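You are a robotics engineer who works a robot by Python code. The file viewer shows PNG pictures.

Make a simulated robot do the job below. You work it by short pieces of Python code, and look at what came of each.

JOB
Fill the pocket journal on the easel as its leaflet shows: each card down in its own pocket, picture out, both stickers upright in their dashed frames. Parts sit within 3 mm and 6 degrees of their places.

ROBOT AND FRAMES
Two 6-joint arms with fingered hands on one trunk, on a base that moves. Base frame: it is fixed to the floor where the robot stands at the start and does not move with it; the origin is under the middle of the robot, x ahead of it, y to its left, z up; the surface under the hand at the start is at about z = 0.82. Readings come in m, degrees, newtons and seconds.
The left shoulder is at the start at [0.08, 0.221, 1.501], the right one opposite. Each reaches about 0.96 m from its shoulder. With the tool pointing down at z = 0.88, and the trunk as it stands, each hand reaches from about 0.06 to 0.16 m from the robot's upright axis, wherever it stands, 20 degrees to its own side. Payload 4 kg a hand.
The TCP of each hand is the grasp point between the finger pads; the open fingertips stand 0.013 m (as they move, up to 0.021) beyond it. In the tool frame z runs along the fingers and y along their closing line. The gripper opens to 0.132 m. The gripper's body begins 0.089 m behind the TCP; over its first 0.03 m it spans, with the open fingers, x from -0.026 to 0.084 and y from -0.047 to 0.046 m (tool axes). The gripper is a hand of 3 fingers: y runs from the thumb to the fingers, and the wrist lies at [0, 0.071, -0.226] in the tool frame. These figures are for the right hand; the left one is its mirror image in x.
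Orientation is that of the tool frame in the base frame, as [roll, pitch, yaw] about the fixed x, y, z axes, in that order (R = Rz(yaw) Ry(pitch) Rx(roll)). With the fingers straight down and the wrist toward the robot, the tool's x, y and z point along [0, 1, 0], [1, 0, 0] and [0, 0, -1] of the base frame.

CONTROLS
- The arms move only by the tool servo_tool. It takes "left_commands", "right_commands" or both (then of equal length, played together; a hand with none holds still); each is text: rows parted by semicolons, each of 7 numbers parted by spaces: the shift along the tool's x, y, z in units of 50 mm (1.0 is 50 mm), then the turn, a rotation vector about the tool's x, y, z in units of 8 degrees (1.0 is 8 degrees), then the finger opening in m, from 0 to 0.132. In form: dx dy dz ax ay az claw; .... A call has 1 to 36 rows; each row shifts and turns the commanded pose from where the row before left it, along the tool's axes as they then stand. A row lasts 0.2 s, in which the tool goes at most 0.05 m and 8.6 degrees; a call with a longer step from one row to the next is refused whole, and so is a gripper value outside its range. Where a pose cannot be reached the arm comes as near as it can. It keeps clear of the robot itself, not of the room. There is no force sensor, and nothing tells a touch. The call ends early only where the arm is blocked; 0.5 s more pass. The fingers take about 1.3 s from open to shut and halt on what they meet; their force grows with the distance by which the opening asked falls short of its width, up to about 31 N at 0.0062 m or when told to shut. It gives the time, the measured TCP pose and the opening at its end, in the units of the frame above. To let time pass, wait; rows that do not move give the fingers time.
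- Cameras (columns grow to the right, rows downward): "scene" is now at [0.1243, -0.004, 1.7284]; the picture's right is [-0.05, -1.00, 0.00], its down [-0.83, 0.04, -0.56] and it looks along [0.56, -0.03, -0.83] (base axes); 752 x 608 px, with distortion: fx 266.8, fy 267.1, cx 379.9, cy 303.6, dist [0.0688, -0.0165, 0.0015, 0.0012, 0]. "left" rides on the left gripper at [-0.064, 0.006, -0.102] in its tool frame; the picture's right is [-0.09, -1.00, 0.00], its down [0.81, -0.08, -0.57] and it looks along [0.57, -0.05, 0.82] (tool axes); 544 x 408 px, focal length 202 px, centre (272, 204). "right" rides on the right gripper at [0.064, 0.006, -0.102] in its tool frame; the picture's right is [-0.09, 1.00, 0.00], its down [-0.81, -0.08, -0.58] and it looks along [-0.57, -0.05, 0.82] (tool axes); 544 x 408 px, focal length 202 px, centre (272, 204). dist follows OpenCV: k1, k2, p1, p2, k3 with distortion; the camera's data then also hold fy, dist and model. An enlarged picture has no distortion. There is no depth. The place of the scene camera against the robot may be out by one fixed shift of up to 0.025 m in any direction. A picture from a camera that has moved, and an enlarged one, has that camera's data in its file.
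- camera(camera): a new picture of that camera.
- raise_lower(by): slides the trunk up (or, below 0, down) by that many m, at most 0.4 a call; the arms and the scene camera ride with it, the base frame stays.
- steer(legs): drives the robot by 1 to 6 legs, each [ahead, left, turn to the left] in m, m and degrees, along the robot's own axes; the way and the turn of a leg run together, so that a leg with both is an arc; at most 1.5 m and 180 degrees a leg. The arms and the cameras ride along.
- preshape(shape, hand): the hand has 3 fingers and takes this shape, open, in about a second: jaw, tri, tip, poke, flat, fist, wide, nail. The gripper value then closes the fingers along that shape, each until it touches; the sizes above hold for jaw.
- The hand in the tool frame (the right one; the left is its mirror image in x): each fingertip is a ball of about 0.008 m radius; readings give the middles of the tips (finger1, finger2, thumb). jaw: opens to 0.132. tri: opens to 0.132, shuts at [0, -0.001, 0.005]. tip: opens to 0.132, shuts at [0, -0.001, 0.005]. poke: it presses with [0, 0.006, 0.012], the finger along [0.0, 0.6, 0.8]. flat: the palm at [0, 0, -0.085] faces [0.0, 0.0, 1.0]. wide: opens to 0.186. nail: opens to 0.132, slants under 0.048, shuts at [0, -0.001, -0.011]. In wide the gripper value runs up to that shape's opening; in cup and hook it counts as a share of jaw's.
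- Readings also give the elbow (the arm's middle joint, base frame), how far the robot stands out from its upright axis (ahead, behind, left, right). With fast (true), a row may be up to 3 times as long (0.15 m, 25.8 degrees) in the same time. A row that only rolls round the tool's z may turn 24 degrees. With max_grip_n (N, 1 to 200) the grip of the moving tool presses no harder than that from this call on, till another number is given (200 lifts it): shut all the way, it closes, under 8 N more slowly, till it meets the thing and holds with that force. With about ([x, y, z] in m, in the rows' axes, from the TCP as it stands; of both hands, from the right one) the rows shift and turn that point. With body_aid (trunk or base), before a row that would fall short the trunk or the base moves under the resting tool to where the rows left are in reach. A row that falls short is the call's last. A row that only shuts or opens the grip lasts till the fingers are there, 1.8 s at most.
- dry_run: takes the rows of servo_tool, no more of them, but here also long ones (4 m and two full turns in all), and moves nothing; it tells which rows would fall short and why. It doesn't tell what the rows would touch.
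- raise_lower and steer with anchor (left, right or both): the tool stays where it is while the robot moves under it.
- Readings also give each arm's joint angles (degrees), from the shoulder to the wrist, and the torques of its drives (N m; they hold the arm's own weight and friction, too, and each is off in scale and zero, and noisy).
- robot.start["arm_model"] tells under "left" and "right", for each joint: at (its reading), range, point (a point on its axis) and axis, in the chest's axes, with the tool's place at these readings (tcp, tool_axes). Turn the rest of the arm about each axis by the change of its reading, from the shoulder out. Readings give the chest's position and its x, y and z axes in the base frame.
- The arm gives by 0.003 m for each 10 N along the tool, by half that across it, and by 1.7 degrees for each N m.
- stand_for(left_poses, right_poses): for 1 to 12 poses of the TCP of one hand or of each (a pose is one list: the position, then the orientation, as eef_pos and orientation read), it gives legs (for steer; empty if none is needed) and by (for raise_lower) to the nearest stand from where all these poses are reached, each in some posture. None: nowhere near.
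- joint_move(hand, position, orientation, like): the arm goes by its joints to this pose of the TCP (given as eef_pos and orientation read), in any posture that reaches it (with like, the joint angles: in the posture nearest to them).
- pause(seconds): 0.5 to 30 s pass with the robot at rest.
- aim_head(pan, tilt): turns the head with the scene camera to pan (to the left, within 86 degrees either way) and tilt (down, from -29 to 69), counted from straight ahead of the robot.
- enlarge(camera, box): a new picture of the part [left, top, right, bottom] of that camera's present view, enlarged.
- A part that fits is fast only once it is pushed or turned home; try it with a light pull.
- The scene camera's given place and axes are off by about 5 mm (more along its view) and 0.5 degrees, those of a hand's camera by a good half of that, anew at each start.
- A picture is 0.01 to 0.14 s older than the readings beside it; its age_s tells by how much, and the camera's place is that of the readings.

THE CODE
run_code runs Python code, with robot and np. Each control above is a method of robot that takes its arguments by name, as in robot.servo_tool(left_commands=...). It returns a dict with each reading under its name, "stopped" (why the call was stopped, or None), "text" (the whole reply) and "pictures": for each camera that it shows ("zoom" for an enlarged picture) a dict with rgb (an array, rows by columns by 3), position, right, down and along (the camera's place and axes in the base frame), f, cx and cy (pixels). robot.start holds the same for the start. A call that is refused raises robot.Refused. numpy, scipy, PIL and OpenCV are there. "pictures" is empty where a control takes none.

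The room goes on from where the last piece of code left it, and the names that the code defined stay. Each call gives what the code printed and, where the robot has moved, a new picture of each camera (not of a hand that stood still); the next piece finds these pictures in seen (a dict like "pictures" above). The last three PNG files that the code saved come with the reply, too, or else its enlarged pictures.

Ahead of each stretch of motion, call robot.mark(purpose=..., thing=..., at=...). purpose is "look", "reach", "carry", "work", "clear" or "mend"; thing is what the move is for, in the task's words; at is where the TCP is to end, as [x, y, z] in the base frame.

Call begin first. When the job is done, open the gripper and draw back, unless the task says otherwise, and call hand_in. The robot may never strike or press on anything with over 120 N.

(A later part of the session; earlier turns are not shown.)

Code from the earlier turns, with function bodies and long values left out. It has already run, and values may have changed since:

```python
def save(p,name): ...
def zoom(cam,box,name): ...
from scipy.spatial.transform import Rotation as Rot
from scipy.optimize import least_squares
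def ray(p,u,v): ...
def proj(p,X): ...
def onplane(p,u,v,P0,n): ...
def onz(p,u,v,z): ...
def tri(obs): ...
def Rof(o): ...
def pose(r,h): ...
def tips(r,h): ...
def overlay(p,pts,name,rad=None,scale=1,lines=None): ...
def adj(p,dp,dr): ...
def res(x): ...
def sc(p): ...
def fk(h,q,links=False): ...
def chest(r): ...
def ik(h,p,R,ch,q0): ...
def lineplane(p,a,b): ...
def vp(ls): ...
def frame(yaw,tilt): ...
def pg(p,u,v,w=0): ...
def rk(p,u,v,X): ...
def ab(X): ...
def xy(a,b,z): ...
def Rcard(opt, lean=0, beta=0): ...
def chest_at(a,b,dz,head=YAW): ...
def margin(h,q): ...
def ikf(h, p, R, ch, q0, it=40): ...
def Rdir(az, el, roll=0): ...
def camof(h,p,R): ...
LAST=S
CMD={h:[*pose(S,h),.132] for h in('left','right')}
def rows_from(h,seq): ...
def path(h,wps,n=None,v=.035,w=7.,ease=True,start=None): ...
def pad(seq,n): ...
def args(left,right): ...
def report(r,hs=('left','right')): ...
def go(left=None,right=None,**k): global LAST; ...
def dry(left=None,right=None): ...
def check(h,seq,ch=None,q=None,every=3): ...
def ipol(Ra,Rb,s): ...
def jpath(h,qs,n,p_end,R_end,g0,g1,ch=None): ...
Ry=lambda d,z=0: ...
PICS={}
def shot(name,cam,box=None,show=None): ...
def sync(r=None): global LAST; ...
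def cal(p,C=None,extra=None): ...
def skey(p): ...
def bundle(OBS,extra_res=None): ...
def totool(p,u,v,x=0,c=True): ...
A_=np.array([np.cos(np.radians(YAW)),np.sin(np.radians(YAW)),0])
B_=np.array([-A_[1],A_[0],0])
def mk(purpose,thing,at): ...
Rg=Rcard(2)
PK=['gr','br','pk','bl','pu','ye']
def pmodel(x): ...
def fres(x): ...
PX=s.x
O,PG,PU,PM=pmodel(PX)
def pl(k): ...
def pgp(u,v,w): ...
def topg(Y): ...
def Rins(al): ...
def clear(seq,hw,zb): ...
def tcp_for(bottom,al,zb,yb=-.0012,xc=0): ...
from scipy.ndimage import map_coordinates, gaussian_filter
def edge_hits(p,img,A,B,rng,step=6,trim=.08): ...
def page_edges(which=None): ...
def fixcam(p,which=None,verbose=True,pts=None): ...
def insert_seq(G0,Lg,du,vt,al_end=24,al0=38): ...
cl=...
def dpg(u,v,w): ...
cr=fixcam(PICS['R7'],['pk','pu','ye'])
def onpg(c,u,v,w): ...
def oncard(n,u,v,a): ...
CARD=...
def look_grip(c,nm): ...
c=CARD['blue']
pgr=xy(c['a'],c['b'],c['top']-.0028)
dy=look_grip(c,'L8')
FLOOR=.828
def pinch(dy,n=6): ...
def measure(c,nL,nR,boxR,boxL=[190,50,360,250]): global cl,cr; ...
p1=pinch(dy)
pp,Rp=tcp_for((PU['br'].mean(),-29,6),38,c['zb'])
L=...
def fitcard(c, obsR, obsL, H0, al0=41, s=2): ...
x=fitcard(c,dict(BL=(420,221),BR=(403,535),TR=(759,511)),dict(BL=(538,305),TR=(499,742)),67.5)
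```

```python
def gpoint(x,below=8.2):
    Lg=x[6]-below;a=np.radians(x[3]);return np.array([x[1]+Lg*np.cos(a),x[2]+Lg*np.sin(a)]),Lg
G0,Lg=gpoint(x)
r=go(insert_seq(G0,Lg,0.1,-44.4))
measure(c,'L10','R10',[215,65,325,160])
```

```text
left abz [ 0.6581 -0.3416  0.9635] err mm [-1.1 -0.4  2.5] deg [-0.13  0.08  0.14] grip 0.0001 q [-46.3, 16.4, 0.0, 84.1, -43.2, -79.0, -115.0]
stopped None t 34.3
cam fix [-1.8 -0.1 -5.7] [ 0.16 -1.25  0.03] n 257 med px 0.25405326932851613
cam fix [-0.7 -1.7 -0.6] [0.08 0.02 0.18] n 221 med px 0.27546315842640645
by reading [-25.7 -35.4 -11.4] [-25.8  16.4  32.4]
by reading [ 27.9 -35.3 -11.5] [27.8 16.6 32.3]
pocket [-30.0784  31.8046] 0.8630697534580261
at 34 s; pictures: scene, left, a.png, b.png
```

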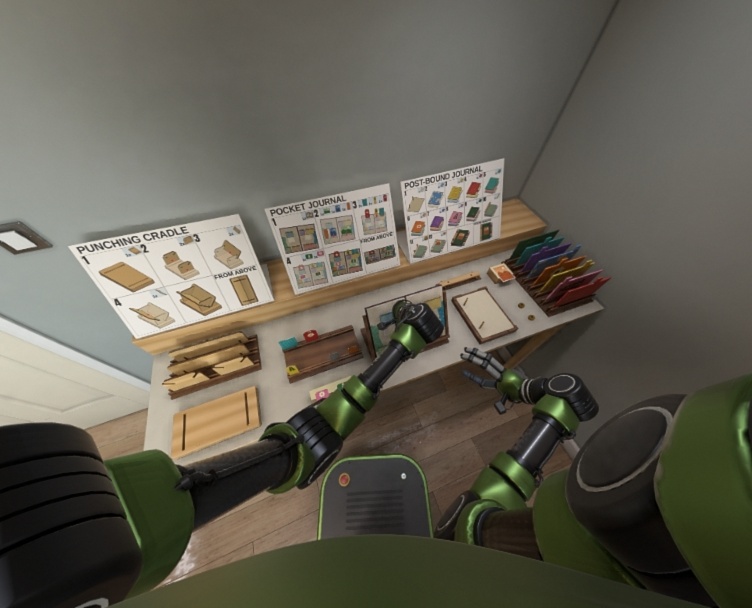

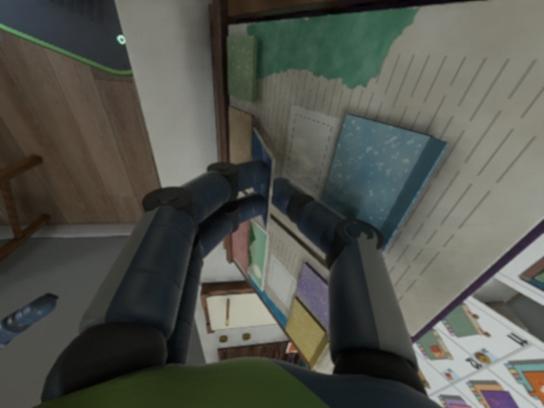

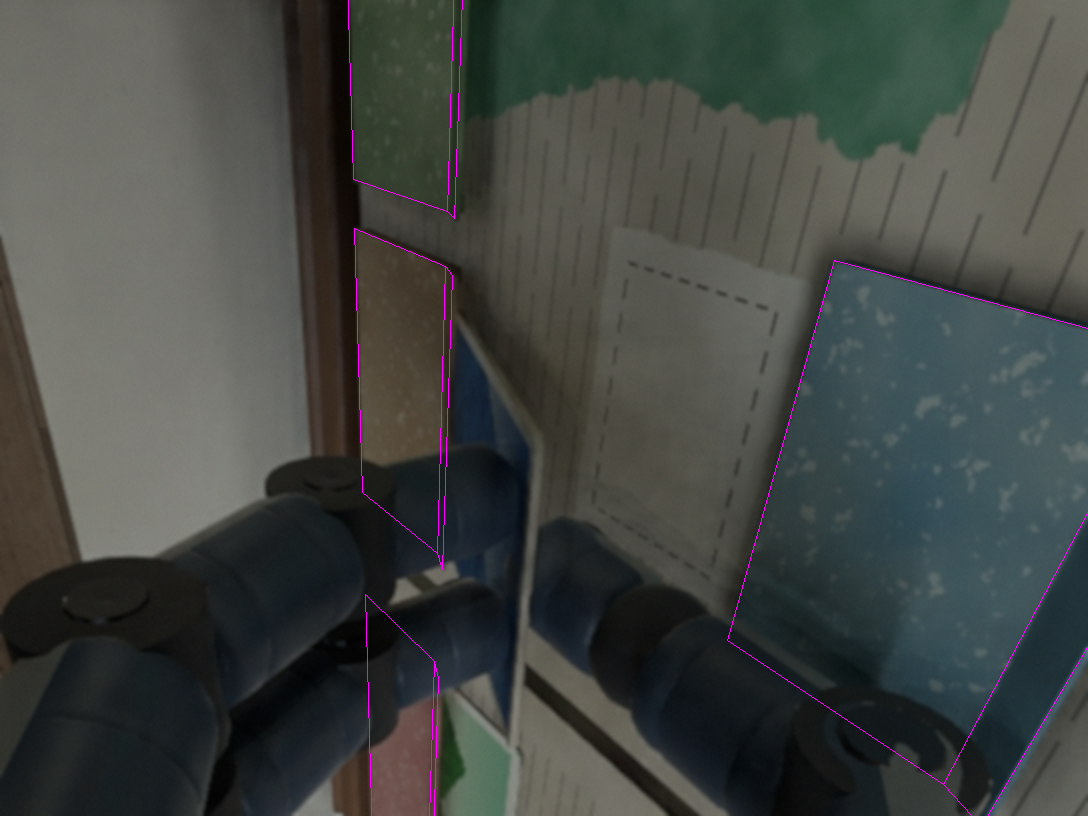

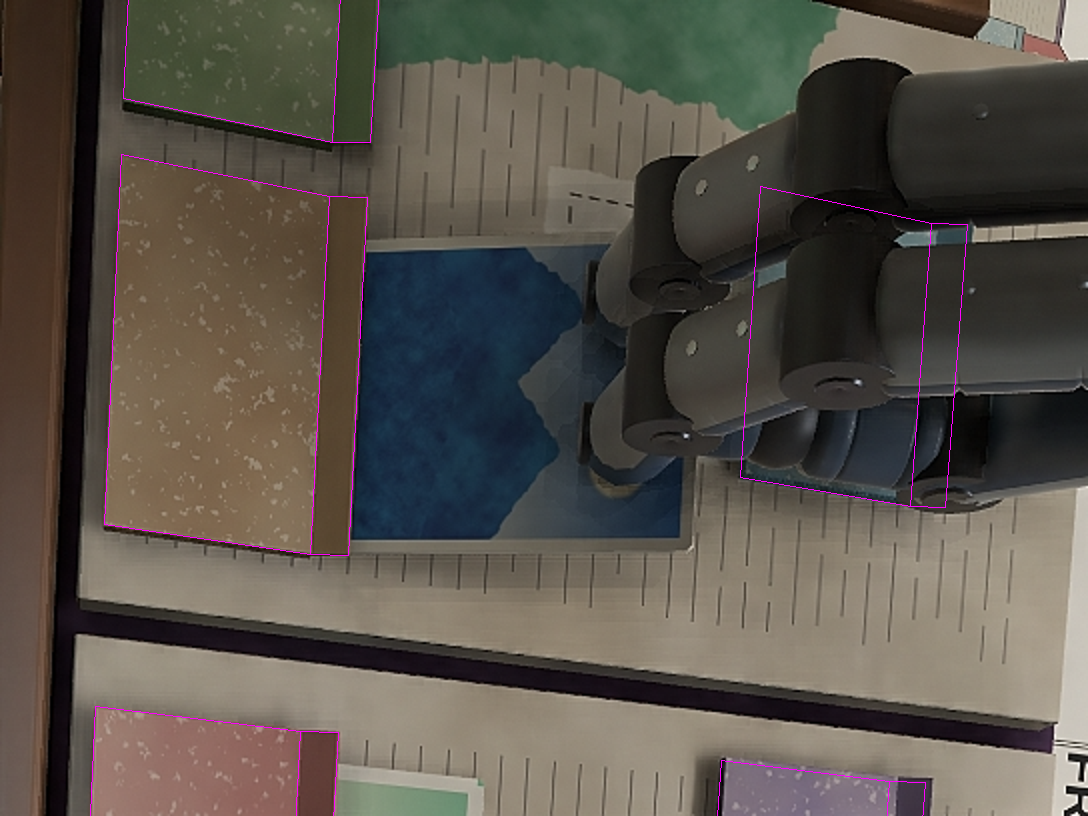

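```python
ref=fixcam(PICS['R9'],['gr','br','pk'])
RC={k:ref[k] for k in('position','right','down','along')}
def rightcam(p):
    q=dict(p);q.update(RC);img=gaussian_filter(p['rgb'].astype(float),(.7,.7,0));x=np.zeros(6);q0=dict(q)
    Hs=[(A+(B-A)*t,uv,n) for A,B in page_edges() for t,uv,n,g in edge_hits(q,img,A,B,2.5)];Y,UV,N=map(np.array,zip(*Hs))
    f=lambda x:np.r_[((proj(adj(q0,x[:3],x[3:]),Y)-UV)*N).sum(1)/2,x[:3]/.0002,x[3:]/np.radians(.04)]
    x=least_squares(f,x,loss='cauchy',f_scale=.4,x_scale=.001).x;print('right cam',(x[:3]*1000).round(2),np.degrees(x[3:]).round(2));return adj(q0,x[:3],x[3:])
cr=rightcam(PICS['R10'])
Y,e=tri([(cl,514/2,746/2),(cr,691/2,551/2)]);t=topg(Y);al=np.degrees(np.arcsin((t[2]-.6)/67));print('TR',t.round(1),e,'angle',al,'bottom v',t[1]-67*np.cos(np.radians(al)))
print(onpg(cr,368/2,240/2,4.6),onpg(cr,353/2,552/2,4.6))
```

```text
cam fix [ 2.1 -0.   0. ] [-0.12 -0.03  0.2 ] n 208 med px 0.23225660249413752
right cam [-0.02 -0.28  0.01] [ 0. -0. -0.]
TR [29.6 18.4 28. ] [0.2, 0.2] angle 24.169510265209816 bottom v -42.69087710175503
[-23.1 -37.3   4.6] [ 31.  -37.    4.6]
at 34 s; pictures: none, as the robot has not moved
```

```python
def measure(c,nL,nR,boxR,boxL=[190,50,360,250]):
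    global cr,cl
    shot(nL,'left',boxL);shot(nR,'right',boxR)
    cr=rightcam(PICS[nR]);cl=fixcam(PICS[nL],c.get('nearL'))
    ln=sum([pl(k) for k in PK],[]);l2=[l for l in ln if all((np.array(y)-cl['position'])@cl['along']>.02 for y in l)]
    overlay(cl,[],'a.png',scale=2,lines=l2);overlay(cr,[],'b.png',scale=2,lines=ln)
    P,R=pose(LAST,'left')
    for x in(-c['w']/2000,c['w']/2000):print('by reading',topg(P+R@np.array([x,-.0012,c['zb']])).round(1),topg(P+R@np.array([x,.0015,-.0034])).round(1))
    print('pocket',PU[c['pk']],PU[c['pk']].mean())
p,R,g=CMD['left'];p1=p+dpg(-2.3,-1.7,-.5)
go([(p+dpg(-2.3,-.3,0),R,0.),(p1,R,0.)])
mk('clear',c['name'],p1+dpg(0,28,24))
go([(p1,R,.008)]+path('left',[(p1+dpg(0,13,4.5),R,.008),(p1+dpg(-2,28,24),R,.012)],v=.007,start=(p1,R,.008)))
shot('R11','right',[205,40,345,145],'c.png');cr=rightcam(PICS['R11'])
```

```text
left abz [ 0.6589 -0.3401  0.9596] err mm [ 0.4 -0.8  0.3] deg [-0.13  0.08  0.14] grip 0.0001 q [-46.2, 16.1, 0.0, 84.2, -43.2, -78.7, -114.9]
stopped None t 35.1
left abz [ 0.6532 -0.3377  0.996 ] err mm [ 1.2 -0.   0.5] deg [-0.13  0.08  0.14] grip 0.0119 q [-46.8, 16.0, 0.0, 90.4, -42.8, -83.6, -118.6]
stopped None t 38.6
right cam [-0.02 -0.01 -0.  ] [ 0.    0.   -0.06]
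at 39 s; pictures: scene, left, c.png
```

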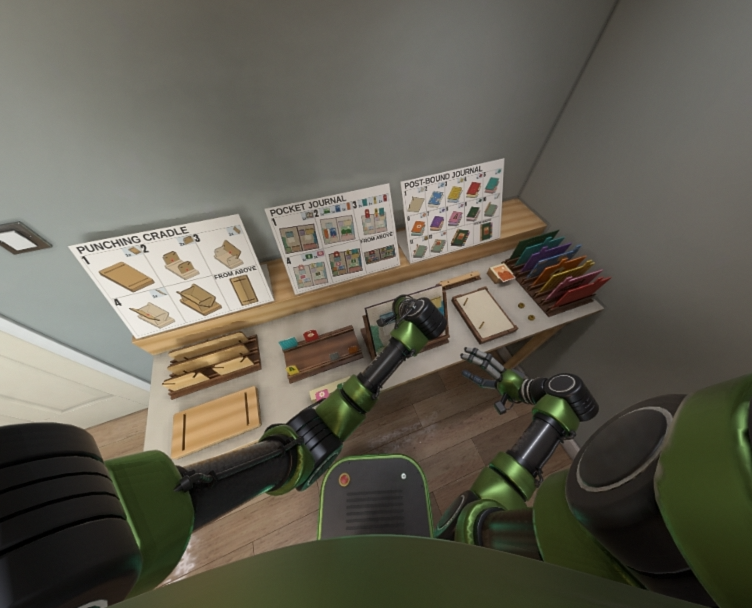

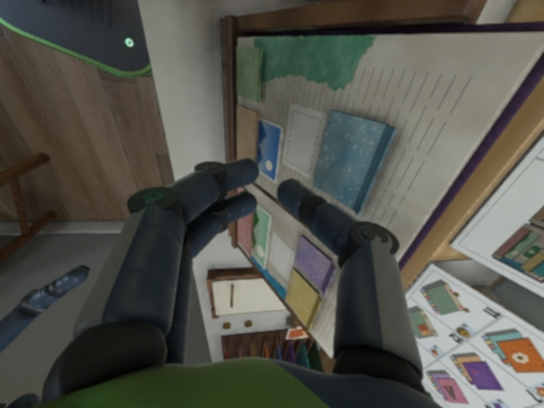

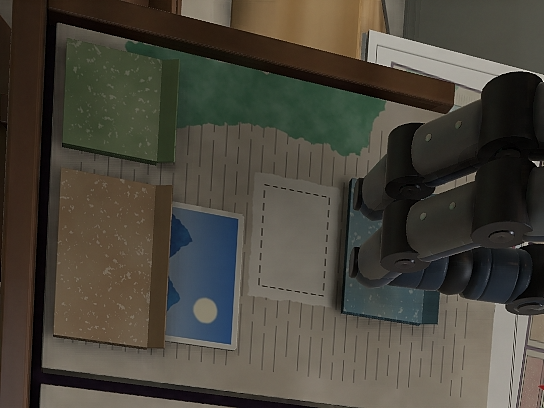

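```python
print(onpg(cr,244,214,1.3),onpg(cr,237,350,1.3))
c=CARD['orange'];pgr=xy(c['a'],c['b'],c['top']-.0022)
mk('reach',c['name'],pgr)
L=path('left',[(xy(.648,-.27,1.0),Rp,.016),(xy(.665,-.195,.985),ipol(Rp,Rg,.6),.02),(pgr+[0,0,.028],Rg,.02),(pgr,Rg,.02)],v=.03)
print([x[1] for x in clear(L,0,0)][:8]);q=check('left',L,every=20)
r=go(L);dy=look_grip(c,'L12');shot('R12','right',[215,0,305,68],'b.png')
```

```text
[-26.4  -8.1   1.3] [27.4 -7.7  1.3]
[[51, 51, 34, 29, 94], [55, 55, 38, 32, 98], [56, 56, 39, 33, 100], [52, 52, 34, 28, None], [None, None, None, None, None], [None, None, None, None, None], [None, None, None, None, None], [None, None, None, None, None]]
0 [ 0.651 -0.33   0.997] [ -46.   15.    0.   91.  -42.  -83. -119.] 0.0 32.0
10 [ 0.692 -0.185  0.891] [ -27.    2.    0.   92.  -30.  -67. -129.] 0.1 43.0
left abz [ 0.6914 -0.1849  0.8908] err mm [-0.9 -0.2 -0.2] deg [ 0.13 -0.06  0.15] grip 0.0198 q [-27.7, 1.5, 0.0, 93.3, -30.1, -67.5, -129.1]
stopped None t 41.5
card edge at tool y [0.4 0.5 0.5]
at 41 s; pictures: scene, left, a.png, b.png
```

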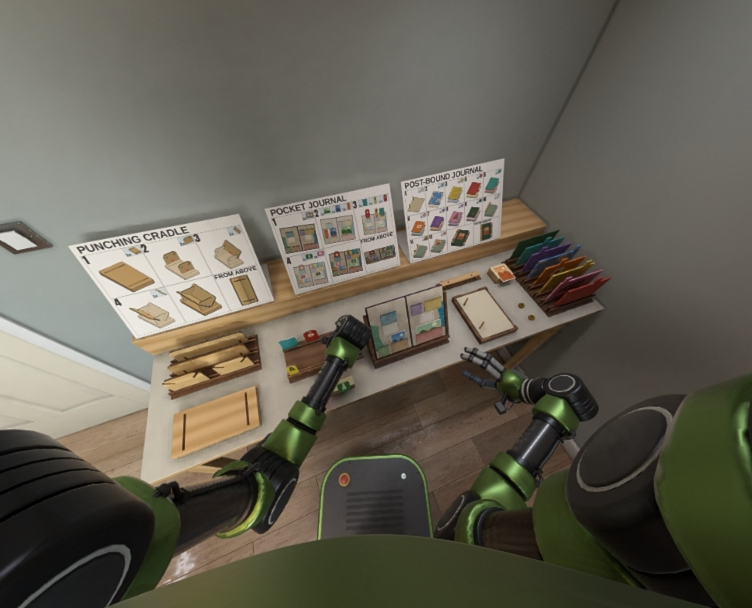

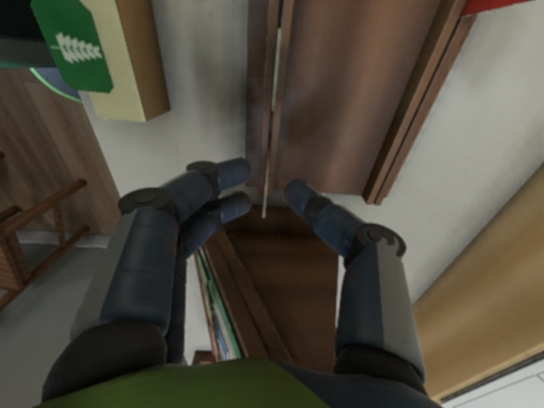

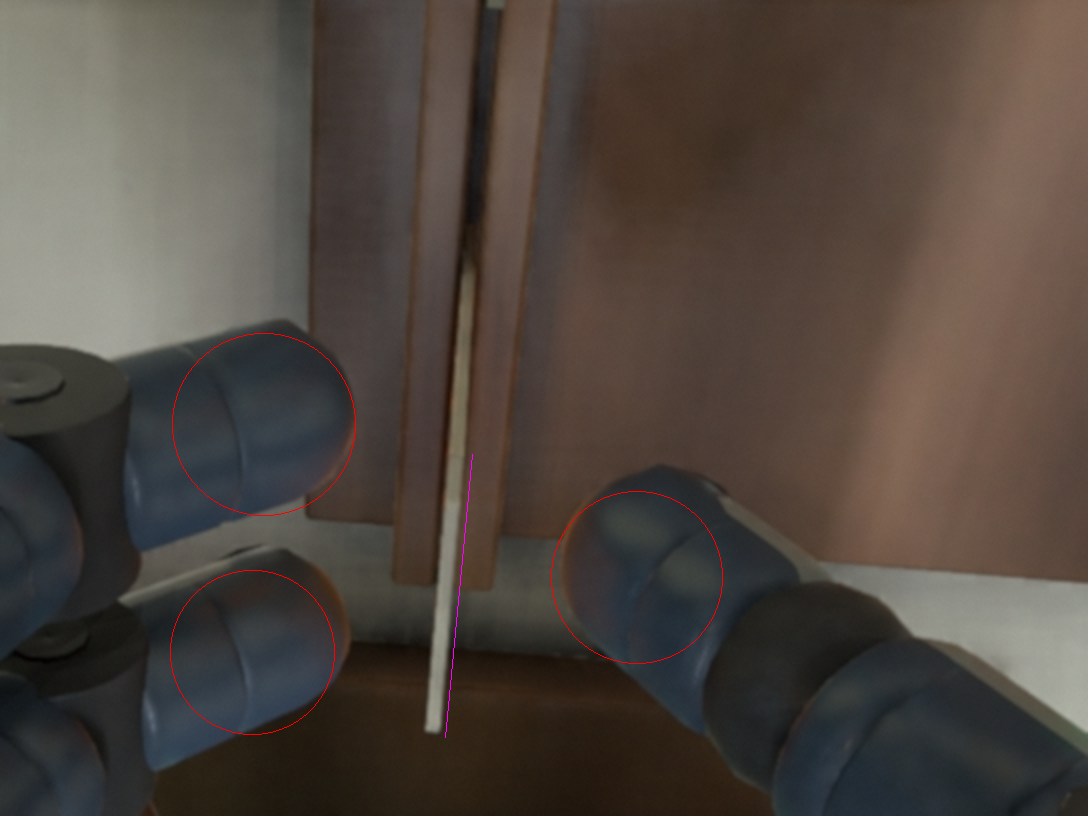

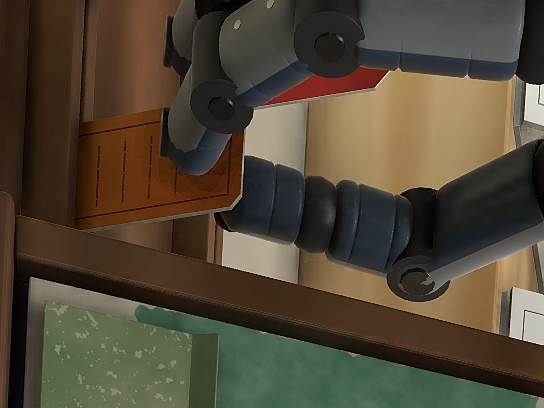

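```python
p1=pinch(dy);c['zb']=c['top']-.003-FLOOR
pp,Rp=tcp_for((PU['gr'].mean(),-29,6),38,c['zb'])
L=path('left',[(p1+[0,0,.028],Rg,0),(p1+[0,0,.068]-A_*.03,ipol(Rg,Rp,.4),0),(xy(.632,-.215,.982),Rp,0),(pp+dpg(-22,2,14),Rp,0),(pp,Rp,0)],v=.028)
for x in clear(L,.015,c['zb']):print(x)
mk('carry',c['name'],pp)
r=go(L)
c['nearL']=['gr','br','bl']
measure(c,'L13','R13',[215,30,325,120],[190,90,380,260])
```

```text
left abz [ 0.6915 -0.1847  0.8906] err mm [ 0.1  0.3 -0.4] deg [ 0.13 -0.06  0.15] grip 0.0004 q [-27.6, 1.5, 0.0, 93.3, -30.0, -67.5, -129.1]
stopped None t 43.0
[[-0.0127, 0.007, 0.005], [0.0118, 0.0075, 0.0056], [-0.0002, -0.0081, 0.0044]]
([691.0, -185.0, 898.0], [None, None, None, None, None])
([691.0, -185.0, 916.0], [None, None, None, None, None])
([682.0, -184.0, 938.0], [None, None, None, None, None])
([664.0, -185.0, 957.0], [None, None, None, None, None])
([647.0, -194.0, 972.0], [None, None, None, None, None])
([633.0, -213.0, 982.0], [None, None, None, None, None])
([631.0, -237.0, 984.0], [None, 24, 47, 44, None])
([635.0, -262.0, 984.0], [20, 20, 44, 41, None])
([643.0, -278.0, 978.0], [11, 11, 34, 31, None])
([646.0, -283.0, 975.0], [6, 6, 30, 27, 88])
left abz [ 0.6453 -0.2815  0.9768] err mm [-1.1  0.7  1.3] deg [-0.29 -0.08  0.14] grip 0.0004 q [-44.4, 7.5, 0.0, 98.3, -41.8, -81.5, -120.0]
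stopped None t 45.5
right cam [-0.03 -0.    0.01] [ 0.01  0.01 -0.06]
cam fix [-0.2 -2.3 -0.4] [0.16 0.02 0.41] n 114 med px 0.30585370320953364
by reading [-73.9 -28.4   7.4] [-74.3  21.7  49.9]
by reading [-43.7 -28.2   7.4] [-44.1  21.8  49.9]
pocket [-76.9124 -39.3581] -58.13523879100086
at 45 s; pictures: scene, left, a.png, b.png
```

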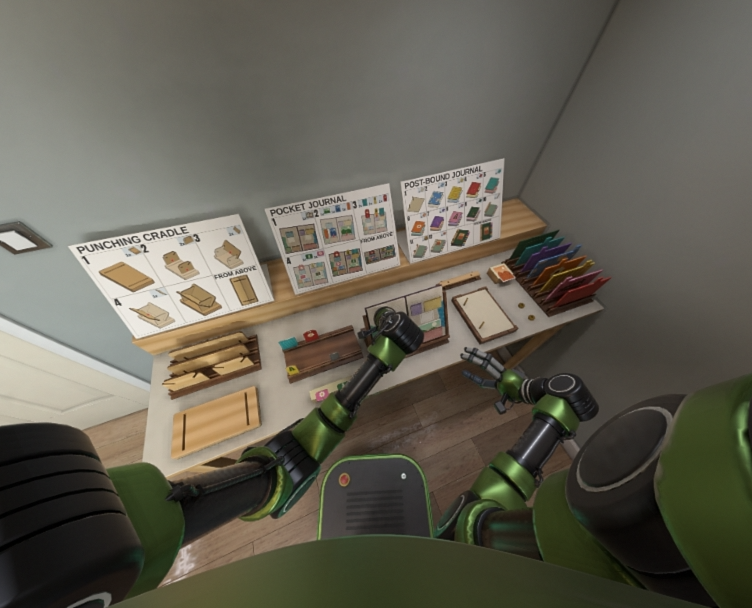

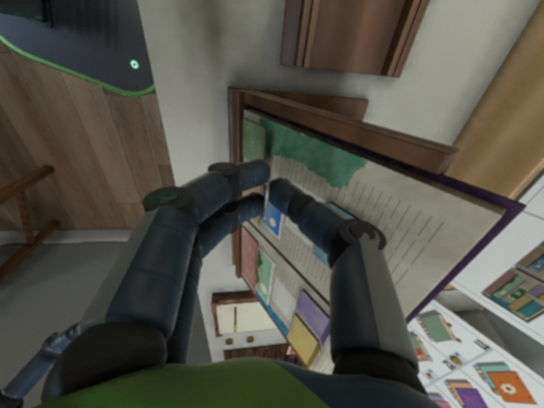

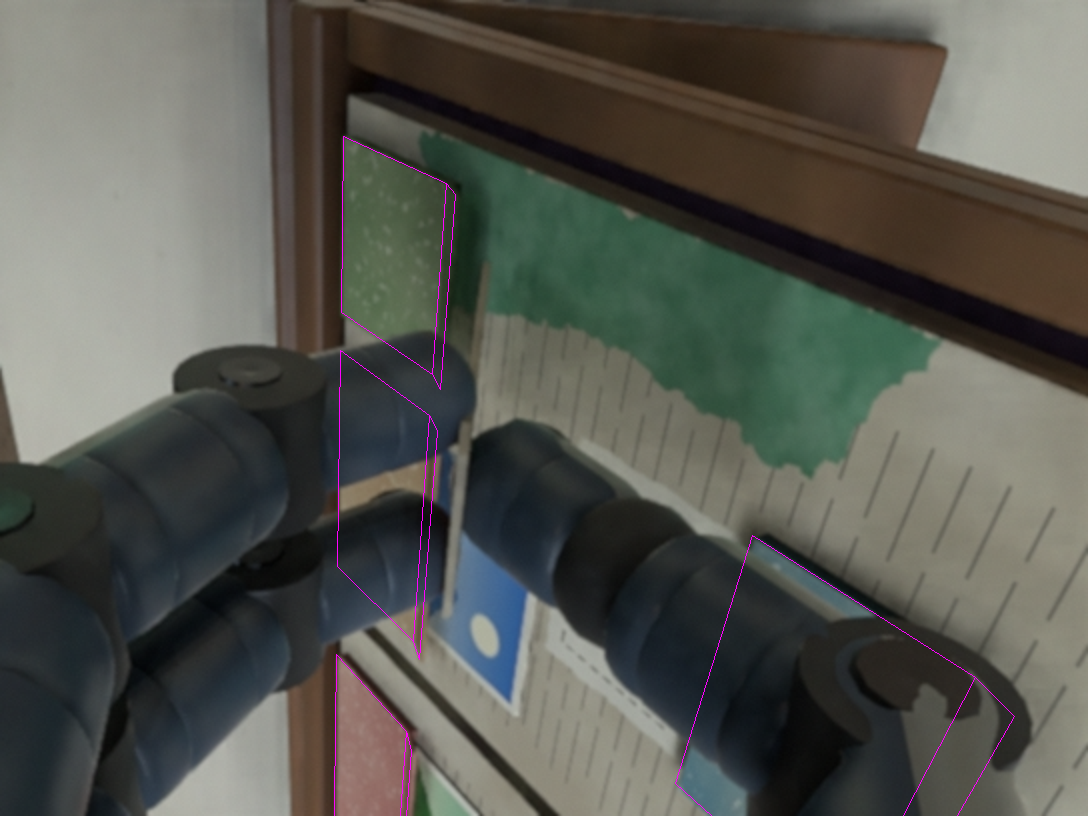

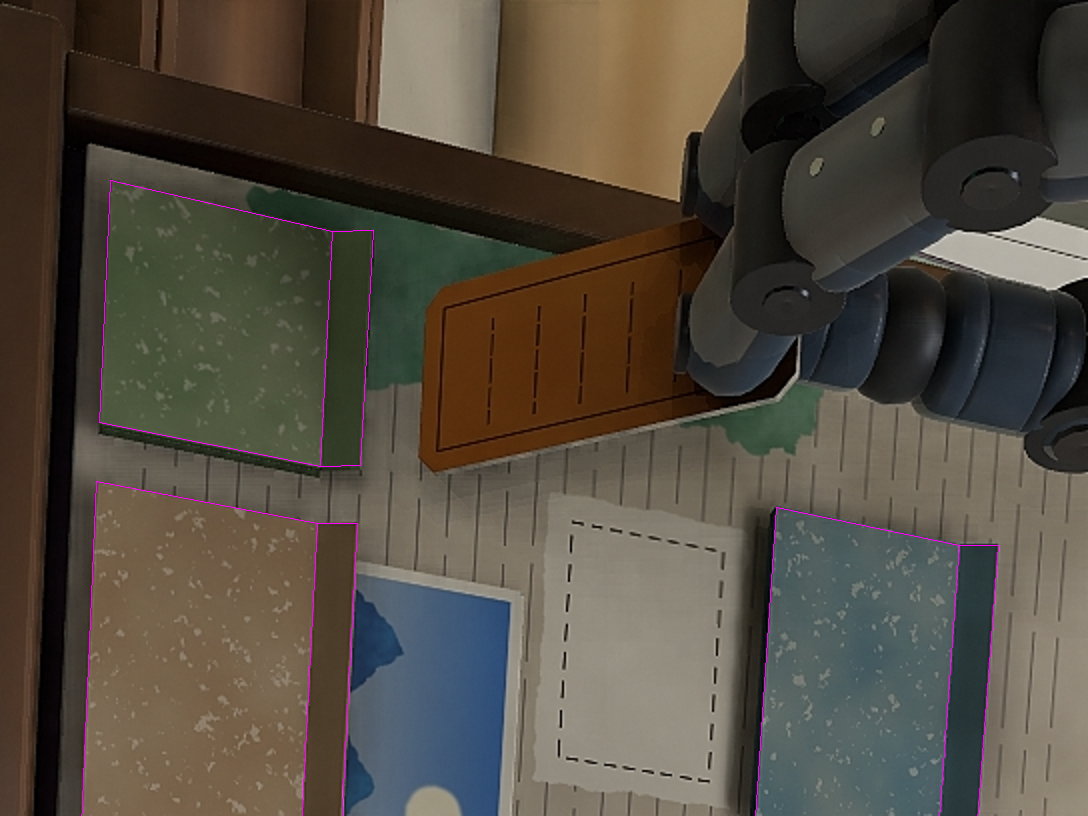

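```python
x=fitcard(c,dict(BL=(427,292),BR=(418,476),TR=(796,392)),dict(BL=(486,261),TL=(466,422),TR=(447,615)),65.5)
du=PU['gr'].mean()-x[0];print(du)
if abs(du)<3:
    G0,Lg=gpoint(x,7.6)
    r=go(insert_seq(G0,Lg,du-1.7,-44.8))
    measure(c,'L14','R14',[215,30,325,120],[190,90,380,260])
```

```text
bottom middle [-54.3 -28.1   5.6] angle [40.1 -0.7  0.9] H 65.7 res [-0.4 -0.9  0.5  0.5 -0.4 -0.   0.2 -1.   0.1  0.2 -0.1  1.5]
-3.863637352708075
at 45 s; pictures: none, as the robot has not moved
```

```python
G0,Lg=gpoint(x,7.6)
r=go(insert_seq(G0,Lg,du-1.5,-44.4))
measure(c,'L14','R14',[215,30,325,120],[190,90,380,260])
```

```text
left abz [ 0.6593 -0.277   0.9594] err mm [ 0.7  0.3 -0.1] deg [-0.32  0.02  0.14] grip 0.0004 q [-42.5, 7.4, 0.0, 95.7, -41.4, -78.3, -119.5]
stopped None t 47.4
right cam [-0.03 -0.01  0.01] [ 0.01  0.   -0.04]
cam fix [ 0.1 -1.6 -0.9] [ 0.03 -0.01  0.21] n 92 med px 0.21700785579220866
by reading [-78.4 -36.5 -13.4] [-78.7  13.6  29.1]
by reading [-48.2 -36.4 -13.3] [-48.5  13.8  29.1]
pocket [-76.9124 -39.3581] -58.13523879100086
at 47 s; pictures: scene, left, a.png, b.png
```

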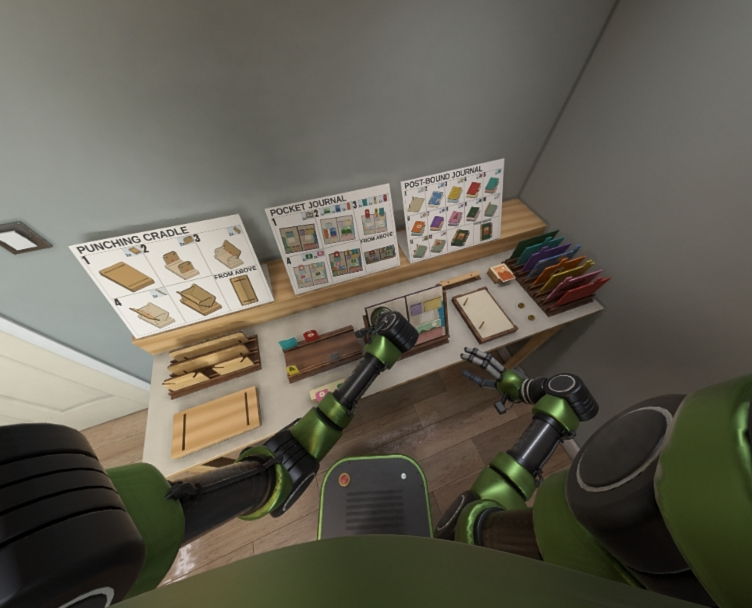

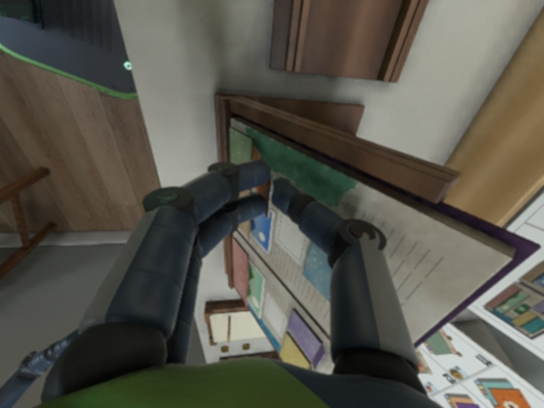

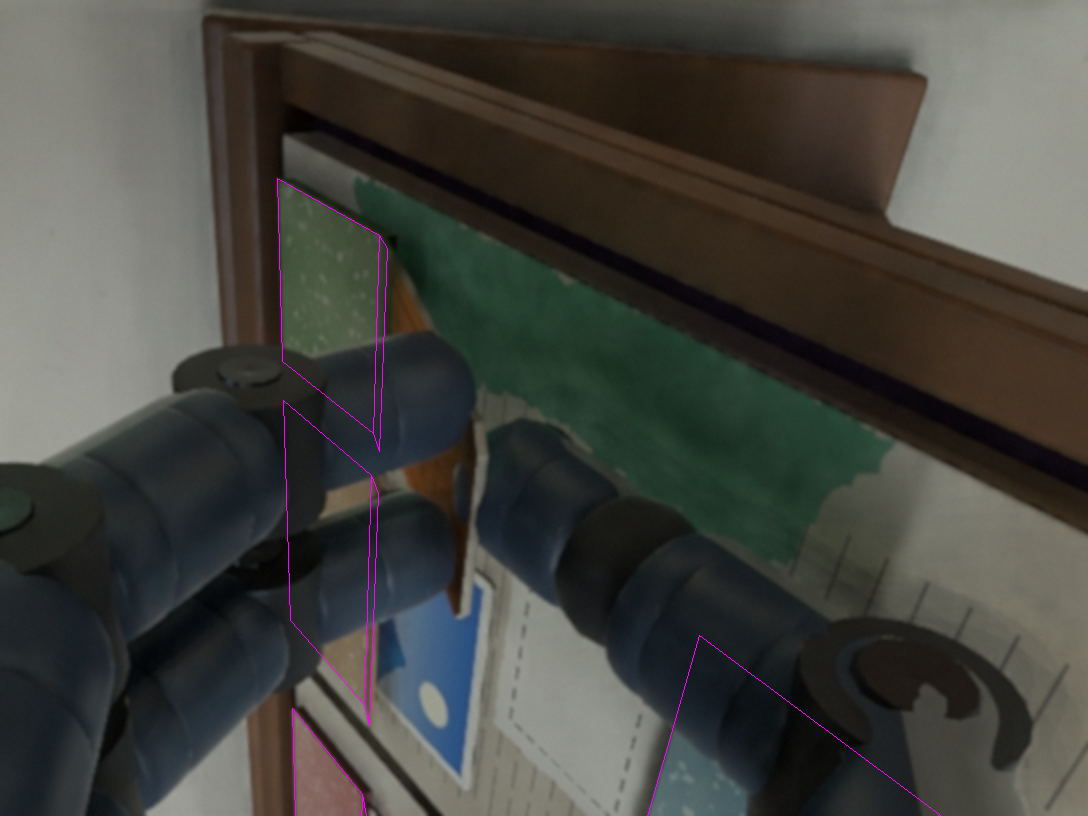

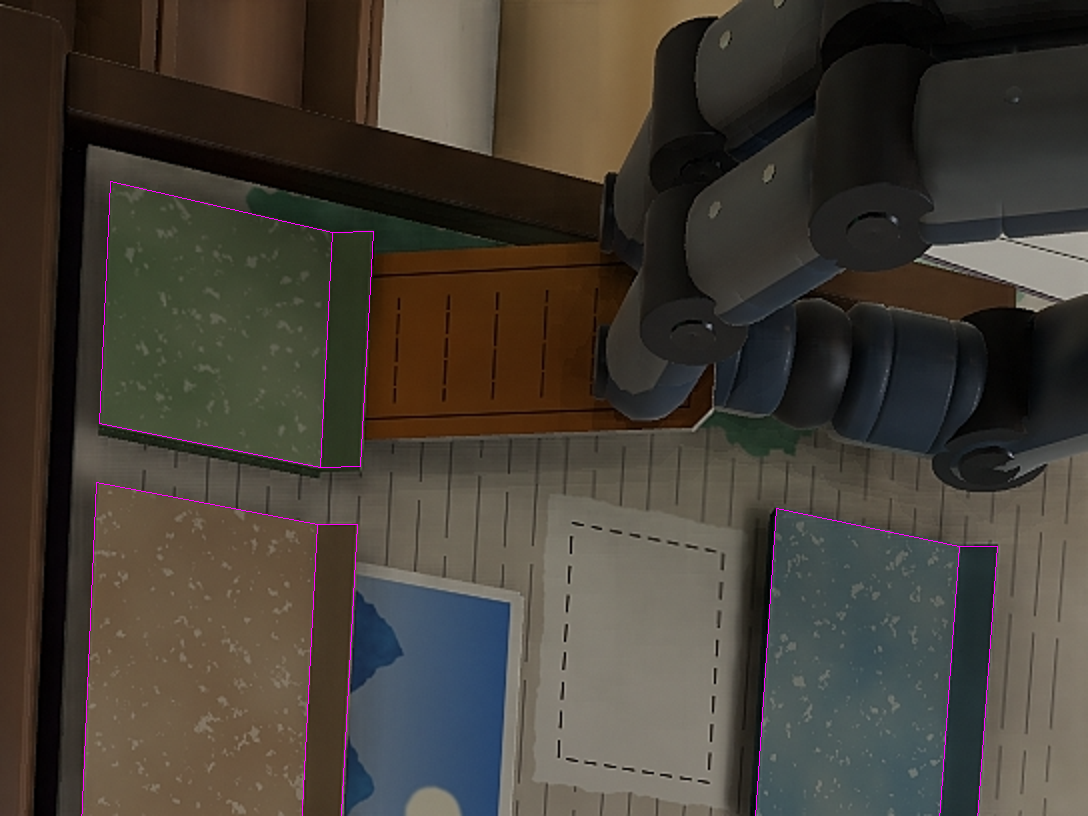

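```python
def depth(uvL,uvR,H,lipL,lipR):
    Y,e=tri([(cl,uvL[0]/2,uvL[1]/2),(cr,uvR[0]/2,uvR[1]/2)]);t=topg(Y);al=np.degrees(np.arcsin((t[2]-.6)/H));vb=t[1]-H*np.cos(np.radians(al))
    a,b=onpg(cr,lipL[0]/2,lipL[1]/2,4.6),onpg(cr,lipR[0]/2,lipR[1]/2,4.6);off=(a[0]+b[0])/2-PU[c['pk']].mean()
    print('top corner',t.round(1),e,'angle',round(al,1),'bottom v',round(vb,1),a,b,'off',round(off,1));return vb,off
def release(du=0,dv=0,al=20):
    p,R,g=CMD['left'];p1=p+dpg(du,dv,0);a=np.radians(al)
    mk('clear',c['name'],p1+dpg(0,28,24))
    first=[(p1,R,0.)] if abs(du)+abs(dv)>0 else []
    return go(first+[(p1,R,.008)]+path('left',[(p1+dpg(0,14*np.cos(a),14*np.sin(a)),R,.008),(p1+dpg(-2,28,24),R,.012)],v=.007,start=(p1,R,.008)))
vb,off=depth((465,615),(713,428),65.6,(372,254),(362,438))
if abs(off)<2 and vb<-42.5:
    release(-off if abs(off)>.7 else 0)
    shot('R15','right',[205,40,345,145],'c.png');cr=rightcam(PICS['R15'])
```

```text
top corner [-46.1  15.7  26.4] [0.8, 0.8] angle 23.2 bottom v -44.6 [-74.  -37.8   4.6] [-44.5 -37.8   4.6] off -1.1
left abz [ 0.6525 -0.2754  0.9956] err mm [ 0.4  1.  -0.1] deg [-0.38 -0.11 -0.06] grip 0.012 q [-43.4, 7.7, 0.0, 101.5, -41.1, -83.3, -122.9]
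stopped None t 50.3
right cam [-0.01  0.    0.01] [ 0.02  0.01 -0.04]
at 50 s; pictures: scene, left, c.png
```

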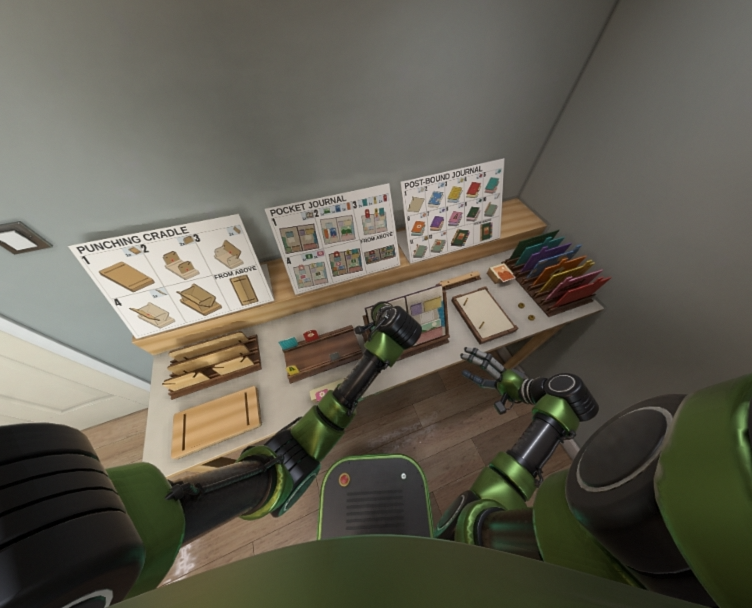

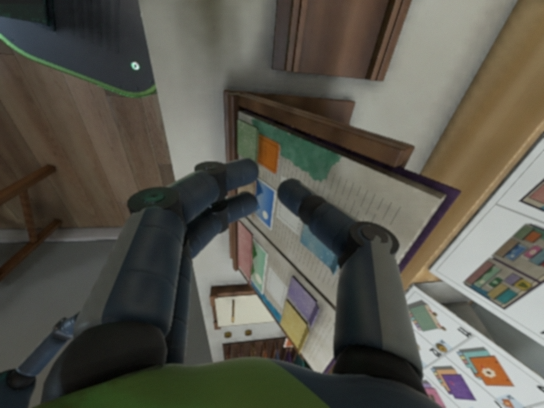

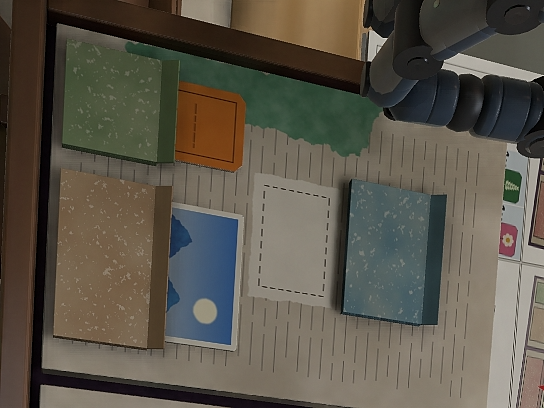

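```python
print(onpg(cr,246,101,1.3),onpg(cr,242,164,1.3),onpg(cr,238,92,1.3),onpg(cr,234,171,1.3))
c=CARD['teal'];pgr=xy(c['a'],c['b'],c['top']-.0025)
L=path('left',[(xy(.66,-.19,.995),ipol(Rp,Rg,.3),.016),(xy(.745,-.06,.975),Rg,.02),(pgr+[0,0,.035],Rg,.02),(pgr,Rg,.02)],v=.035)
print([x[1] for x in clear(L,0,0)][:4]);q=check('left',L,every=3)
print(robot.dry_run(**args(L,None))['text'][:200])
mk('reach',c['name'],pgr)
r=go(L);dy=look_grip(c,'L16')
```

```text
[-70.2 -10.    1.3] [-45.8 -10.1   1.3] [-73.  -13.4   1.3] [-42.5 -13.2   1.3]
[[50, 50, 33, 28, None], [50, 50, 32, 27, None], [None, None, None, None, None], [None, None, None, None, None]]
0 [ 0.651 -0.267  0.996] [ -42.    7.    0.  102.  -40.  -83. -124.] 0.1 32.0
3 [ 0.665 -0.176  0.995] [ -32.   -2.    0.  113.  -33.  -80. -134.] 0.0 34.0
6 [ 0.723 -0.091  0.983] [ -14.   -2.    0.  112.  -21.  -74. -149.] 0.0 23.0
9 [ 0.783 -0.001  0.953] [   3.    1.    0.  104.  -10.  -66. -164.] 0.0 8.0
12 [0.793 0.013 0.899] [   5.    1.    0.   95.  -10.  -57. -165.] 0.2 7.0
every row is in reach
left fingertips at the last pose, as now bent (base frame): [[0.732, 0.265, 0.894], [0.74, 0.243, 0.894], [0.763, 0.263, 0.895]]
left abz [0.7914 0.0135 0.8991] err mm [-1.3  0.3 -0.2] deg [-0.1  -0.03  0.15] grip 0.0194 q [5.7, 0.0, 0.0, 96.3, -9.4, -57.2, -165.0]
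stopped None t 54.1
card edge at tool y [0.2 0.2 0.2]
at 54 s; pictures: scene, left, a.png
```

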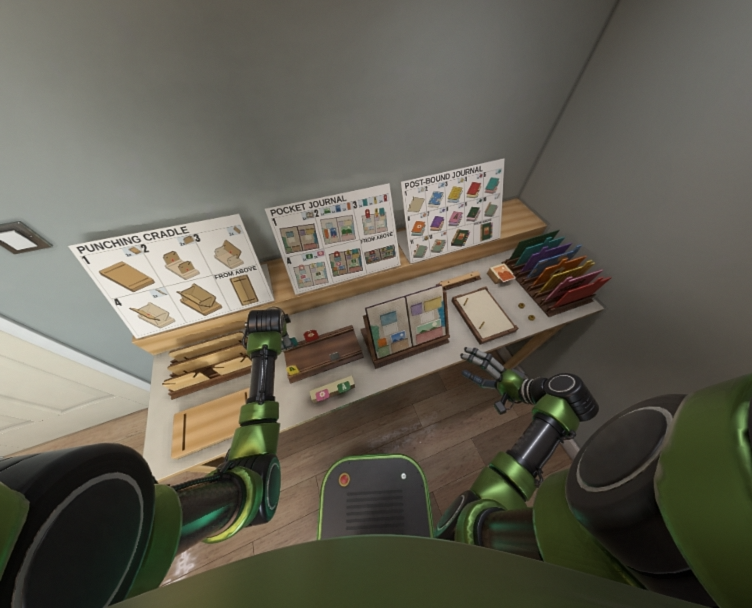

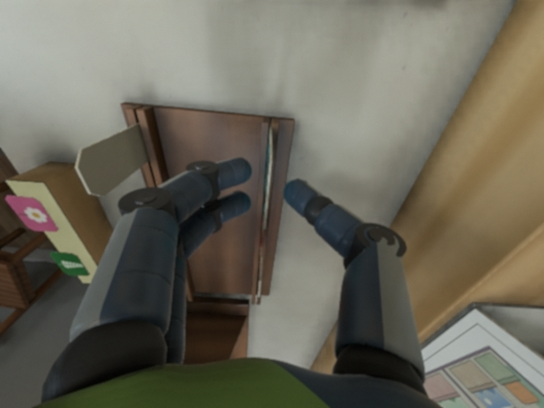

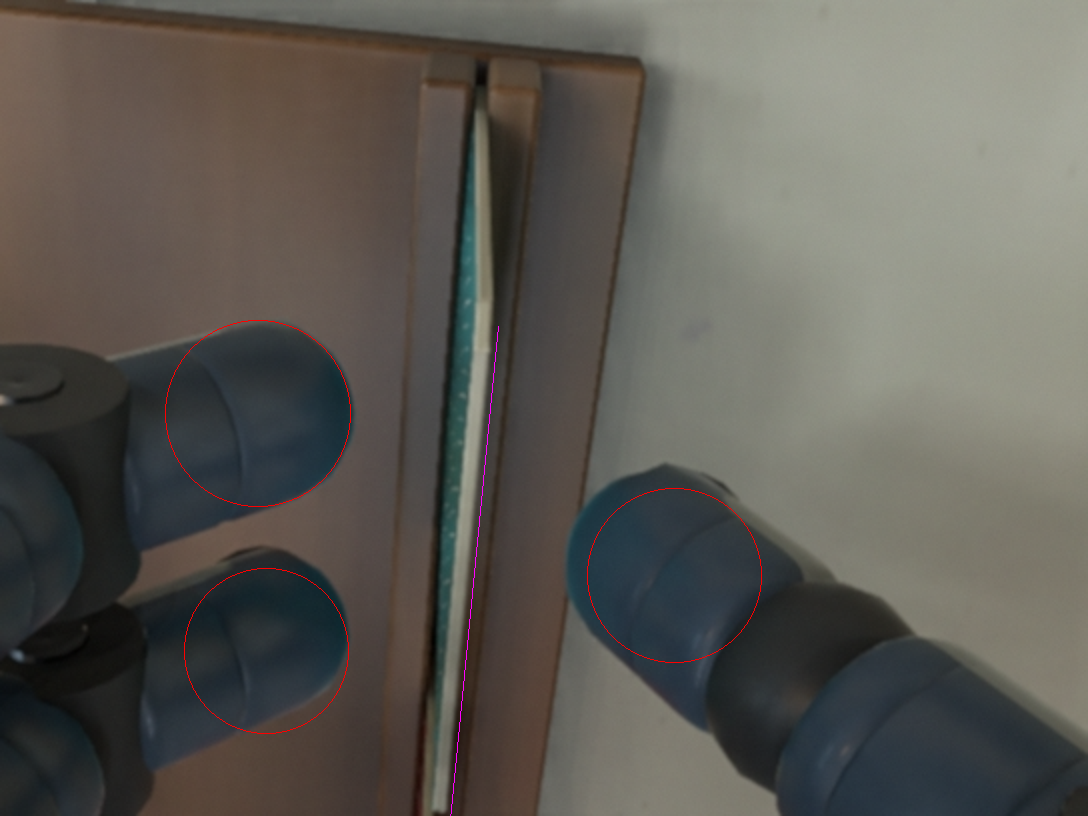

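```python
p1=pinch(-.4);c['zb']=c['top']-.003-FLOOR
DV=PX[10]-PX[9]
pp,Rp=tcp_for((PU['ye'].mean()-1.5,-29+DV,6),38,c['zb'])
L=path('left',[(p1+[0,0,.028],Rg,0),(p1+[0,0,.095]-A_*.02-B_*.02,ipol(Rg,Rp,.15),0),(xy(.69,-.19,1.07),ipol(Rg,Rp,.7),0),(xy(.675,-.33,1.088),Rp,0),(pp+dpg(-45,2,18),Rp,0),(pp,Rp,0)],v=.04)
for x in clear(L,.027,c['zb']):print(x)
q=check('left',L,every=3)
t=robot.dry_run(**args(L,None))['text'];print(t[:200])
if 'every row is in reach' in t:
    mk('carry',c['name'],pp)
    r=go(L)
    c['nearL']=['pu','ye','pk']
    measure(c,'L17','R17',[270,150,380,240],[170,30,380,240])
```

```text
left abz [0.7913 0.0134 0.899 ] err mm [-1.3  0.2 -0.3] deg [-0.1  -0.03  0.15] grip 0.0001 q [5.7, 0.0, 0.0, 96.3, -9.5, -57.2, -165.0]
stopped None t 55.5
[[-0.0119, 0.007, 0.0057], [0.0121, 0.0074, 0.0048], [0.0, -0.0083, 0.0042]]
([792.0, 13.0, 909.0], [None, None, None, None, None])
([792.0, 12.0, 937.0], [None, None, None, None, None])
([781.0, 2.0, 976.0], [None, None, None, None, None])
([769.0, -13.0, 1002.0], [None, None, None, None, None])
([755.0, -37.0, 1020.0], [None, None, None, None, None])
([739.0, -69.0, 1036.0], [None, None, None, None, None])
([723.0, -105.0, 1049.0], [None, None, None, None, None])
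([707.0, -143.0, 1060.0], [None, None, None, None, None])
([693.0, -180.0, 1068.0], [None, None, None, None, None])
([683.0, -216.0, 1075.0], [None, 20, None, None, None])
([678.0, -253.0, 1080.0], [None, 27, None, 51, None])
([676.0, -292.0, 1084.0], [30, 30, None, None, None])
([675.0, -330.0, 1088.0], [32, 32, None, None, None])
([677.0, -367.0, 1092.0], [32, 32, None, None, None])
([683.0, -406.0, 1094.0], [29, 29, None, None, None])
([691.0, -442.0, 1095.0], [22, 22, None, None, None])
([700.0, -469.0, 1088.0], [11, 11, None, None, None])
([704.0, -477.0, 1085.0], [6, 6, None, None, None])
0 [0.792 0.013 0.909] [   5.    1.    0.   97.  -10.  -59. -165.] 0.1 7.0
3 [ 0.769 -0.013  1.002] [   0.   -0.    0.  113.  -12.  -73. -163.] 0.0 9.0
6 [ 0.723 -0.105  1.049] [ -17.    1.    0.  120.  -23.  -83. -150.] 0.0 22.0
9 [ 0.683 -0.216  1.075] [ -34.    8.    0.  115.  -35.  -91. -139.] 0.0 24.0
12 [ 0.675 -0.33   1.088] [ -44.   21.    0.   99.  -41.  -92. -130.] 0.0 23.0
15 [ 0.691 -0.442  1.095] [ -47.   38.    0.   72.  -43.  -86. -121.] 0.0 29.0
17 [ 0.704 -0.477  1.085] [ -48.   44.    0.   58.  -43.  -81. -116.] 0.0 34.0
every row is in reach
left fingertips at the last pose, as now bent (base frame): [[0.808, -0.225, 1.079], [0.815, -0.248, 1.08], [0.825, -0.232, 1.083]]
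left abz [ 0.7031 -0.4748  1.0849] err mm [-1.3  2.1  0.4] deg [-0.23  0.05  0.14] grip 0.0001 q [-47.9, 43.0, 0.0, 61.2, -43.2, -82.6, -116.3]
stopped None t 60.5
right cam [-0.   -0.01  0.01] [-0.   -0.   -0.11]
cam fix [ 0.8 -0.5  0.2] [-0.01  0.33  0.24] n 223 med px 0.39627338070704177
by reading [108.2  86.9   6.8] [108.  143.8  54.5]
by reading [160.9  87.1   6.8] [160.7 144.   54.5]
pocket [107.1028 169.4744] 138.28855591071272
at 60 s; pictures: scene, left, a.png, b.png
```

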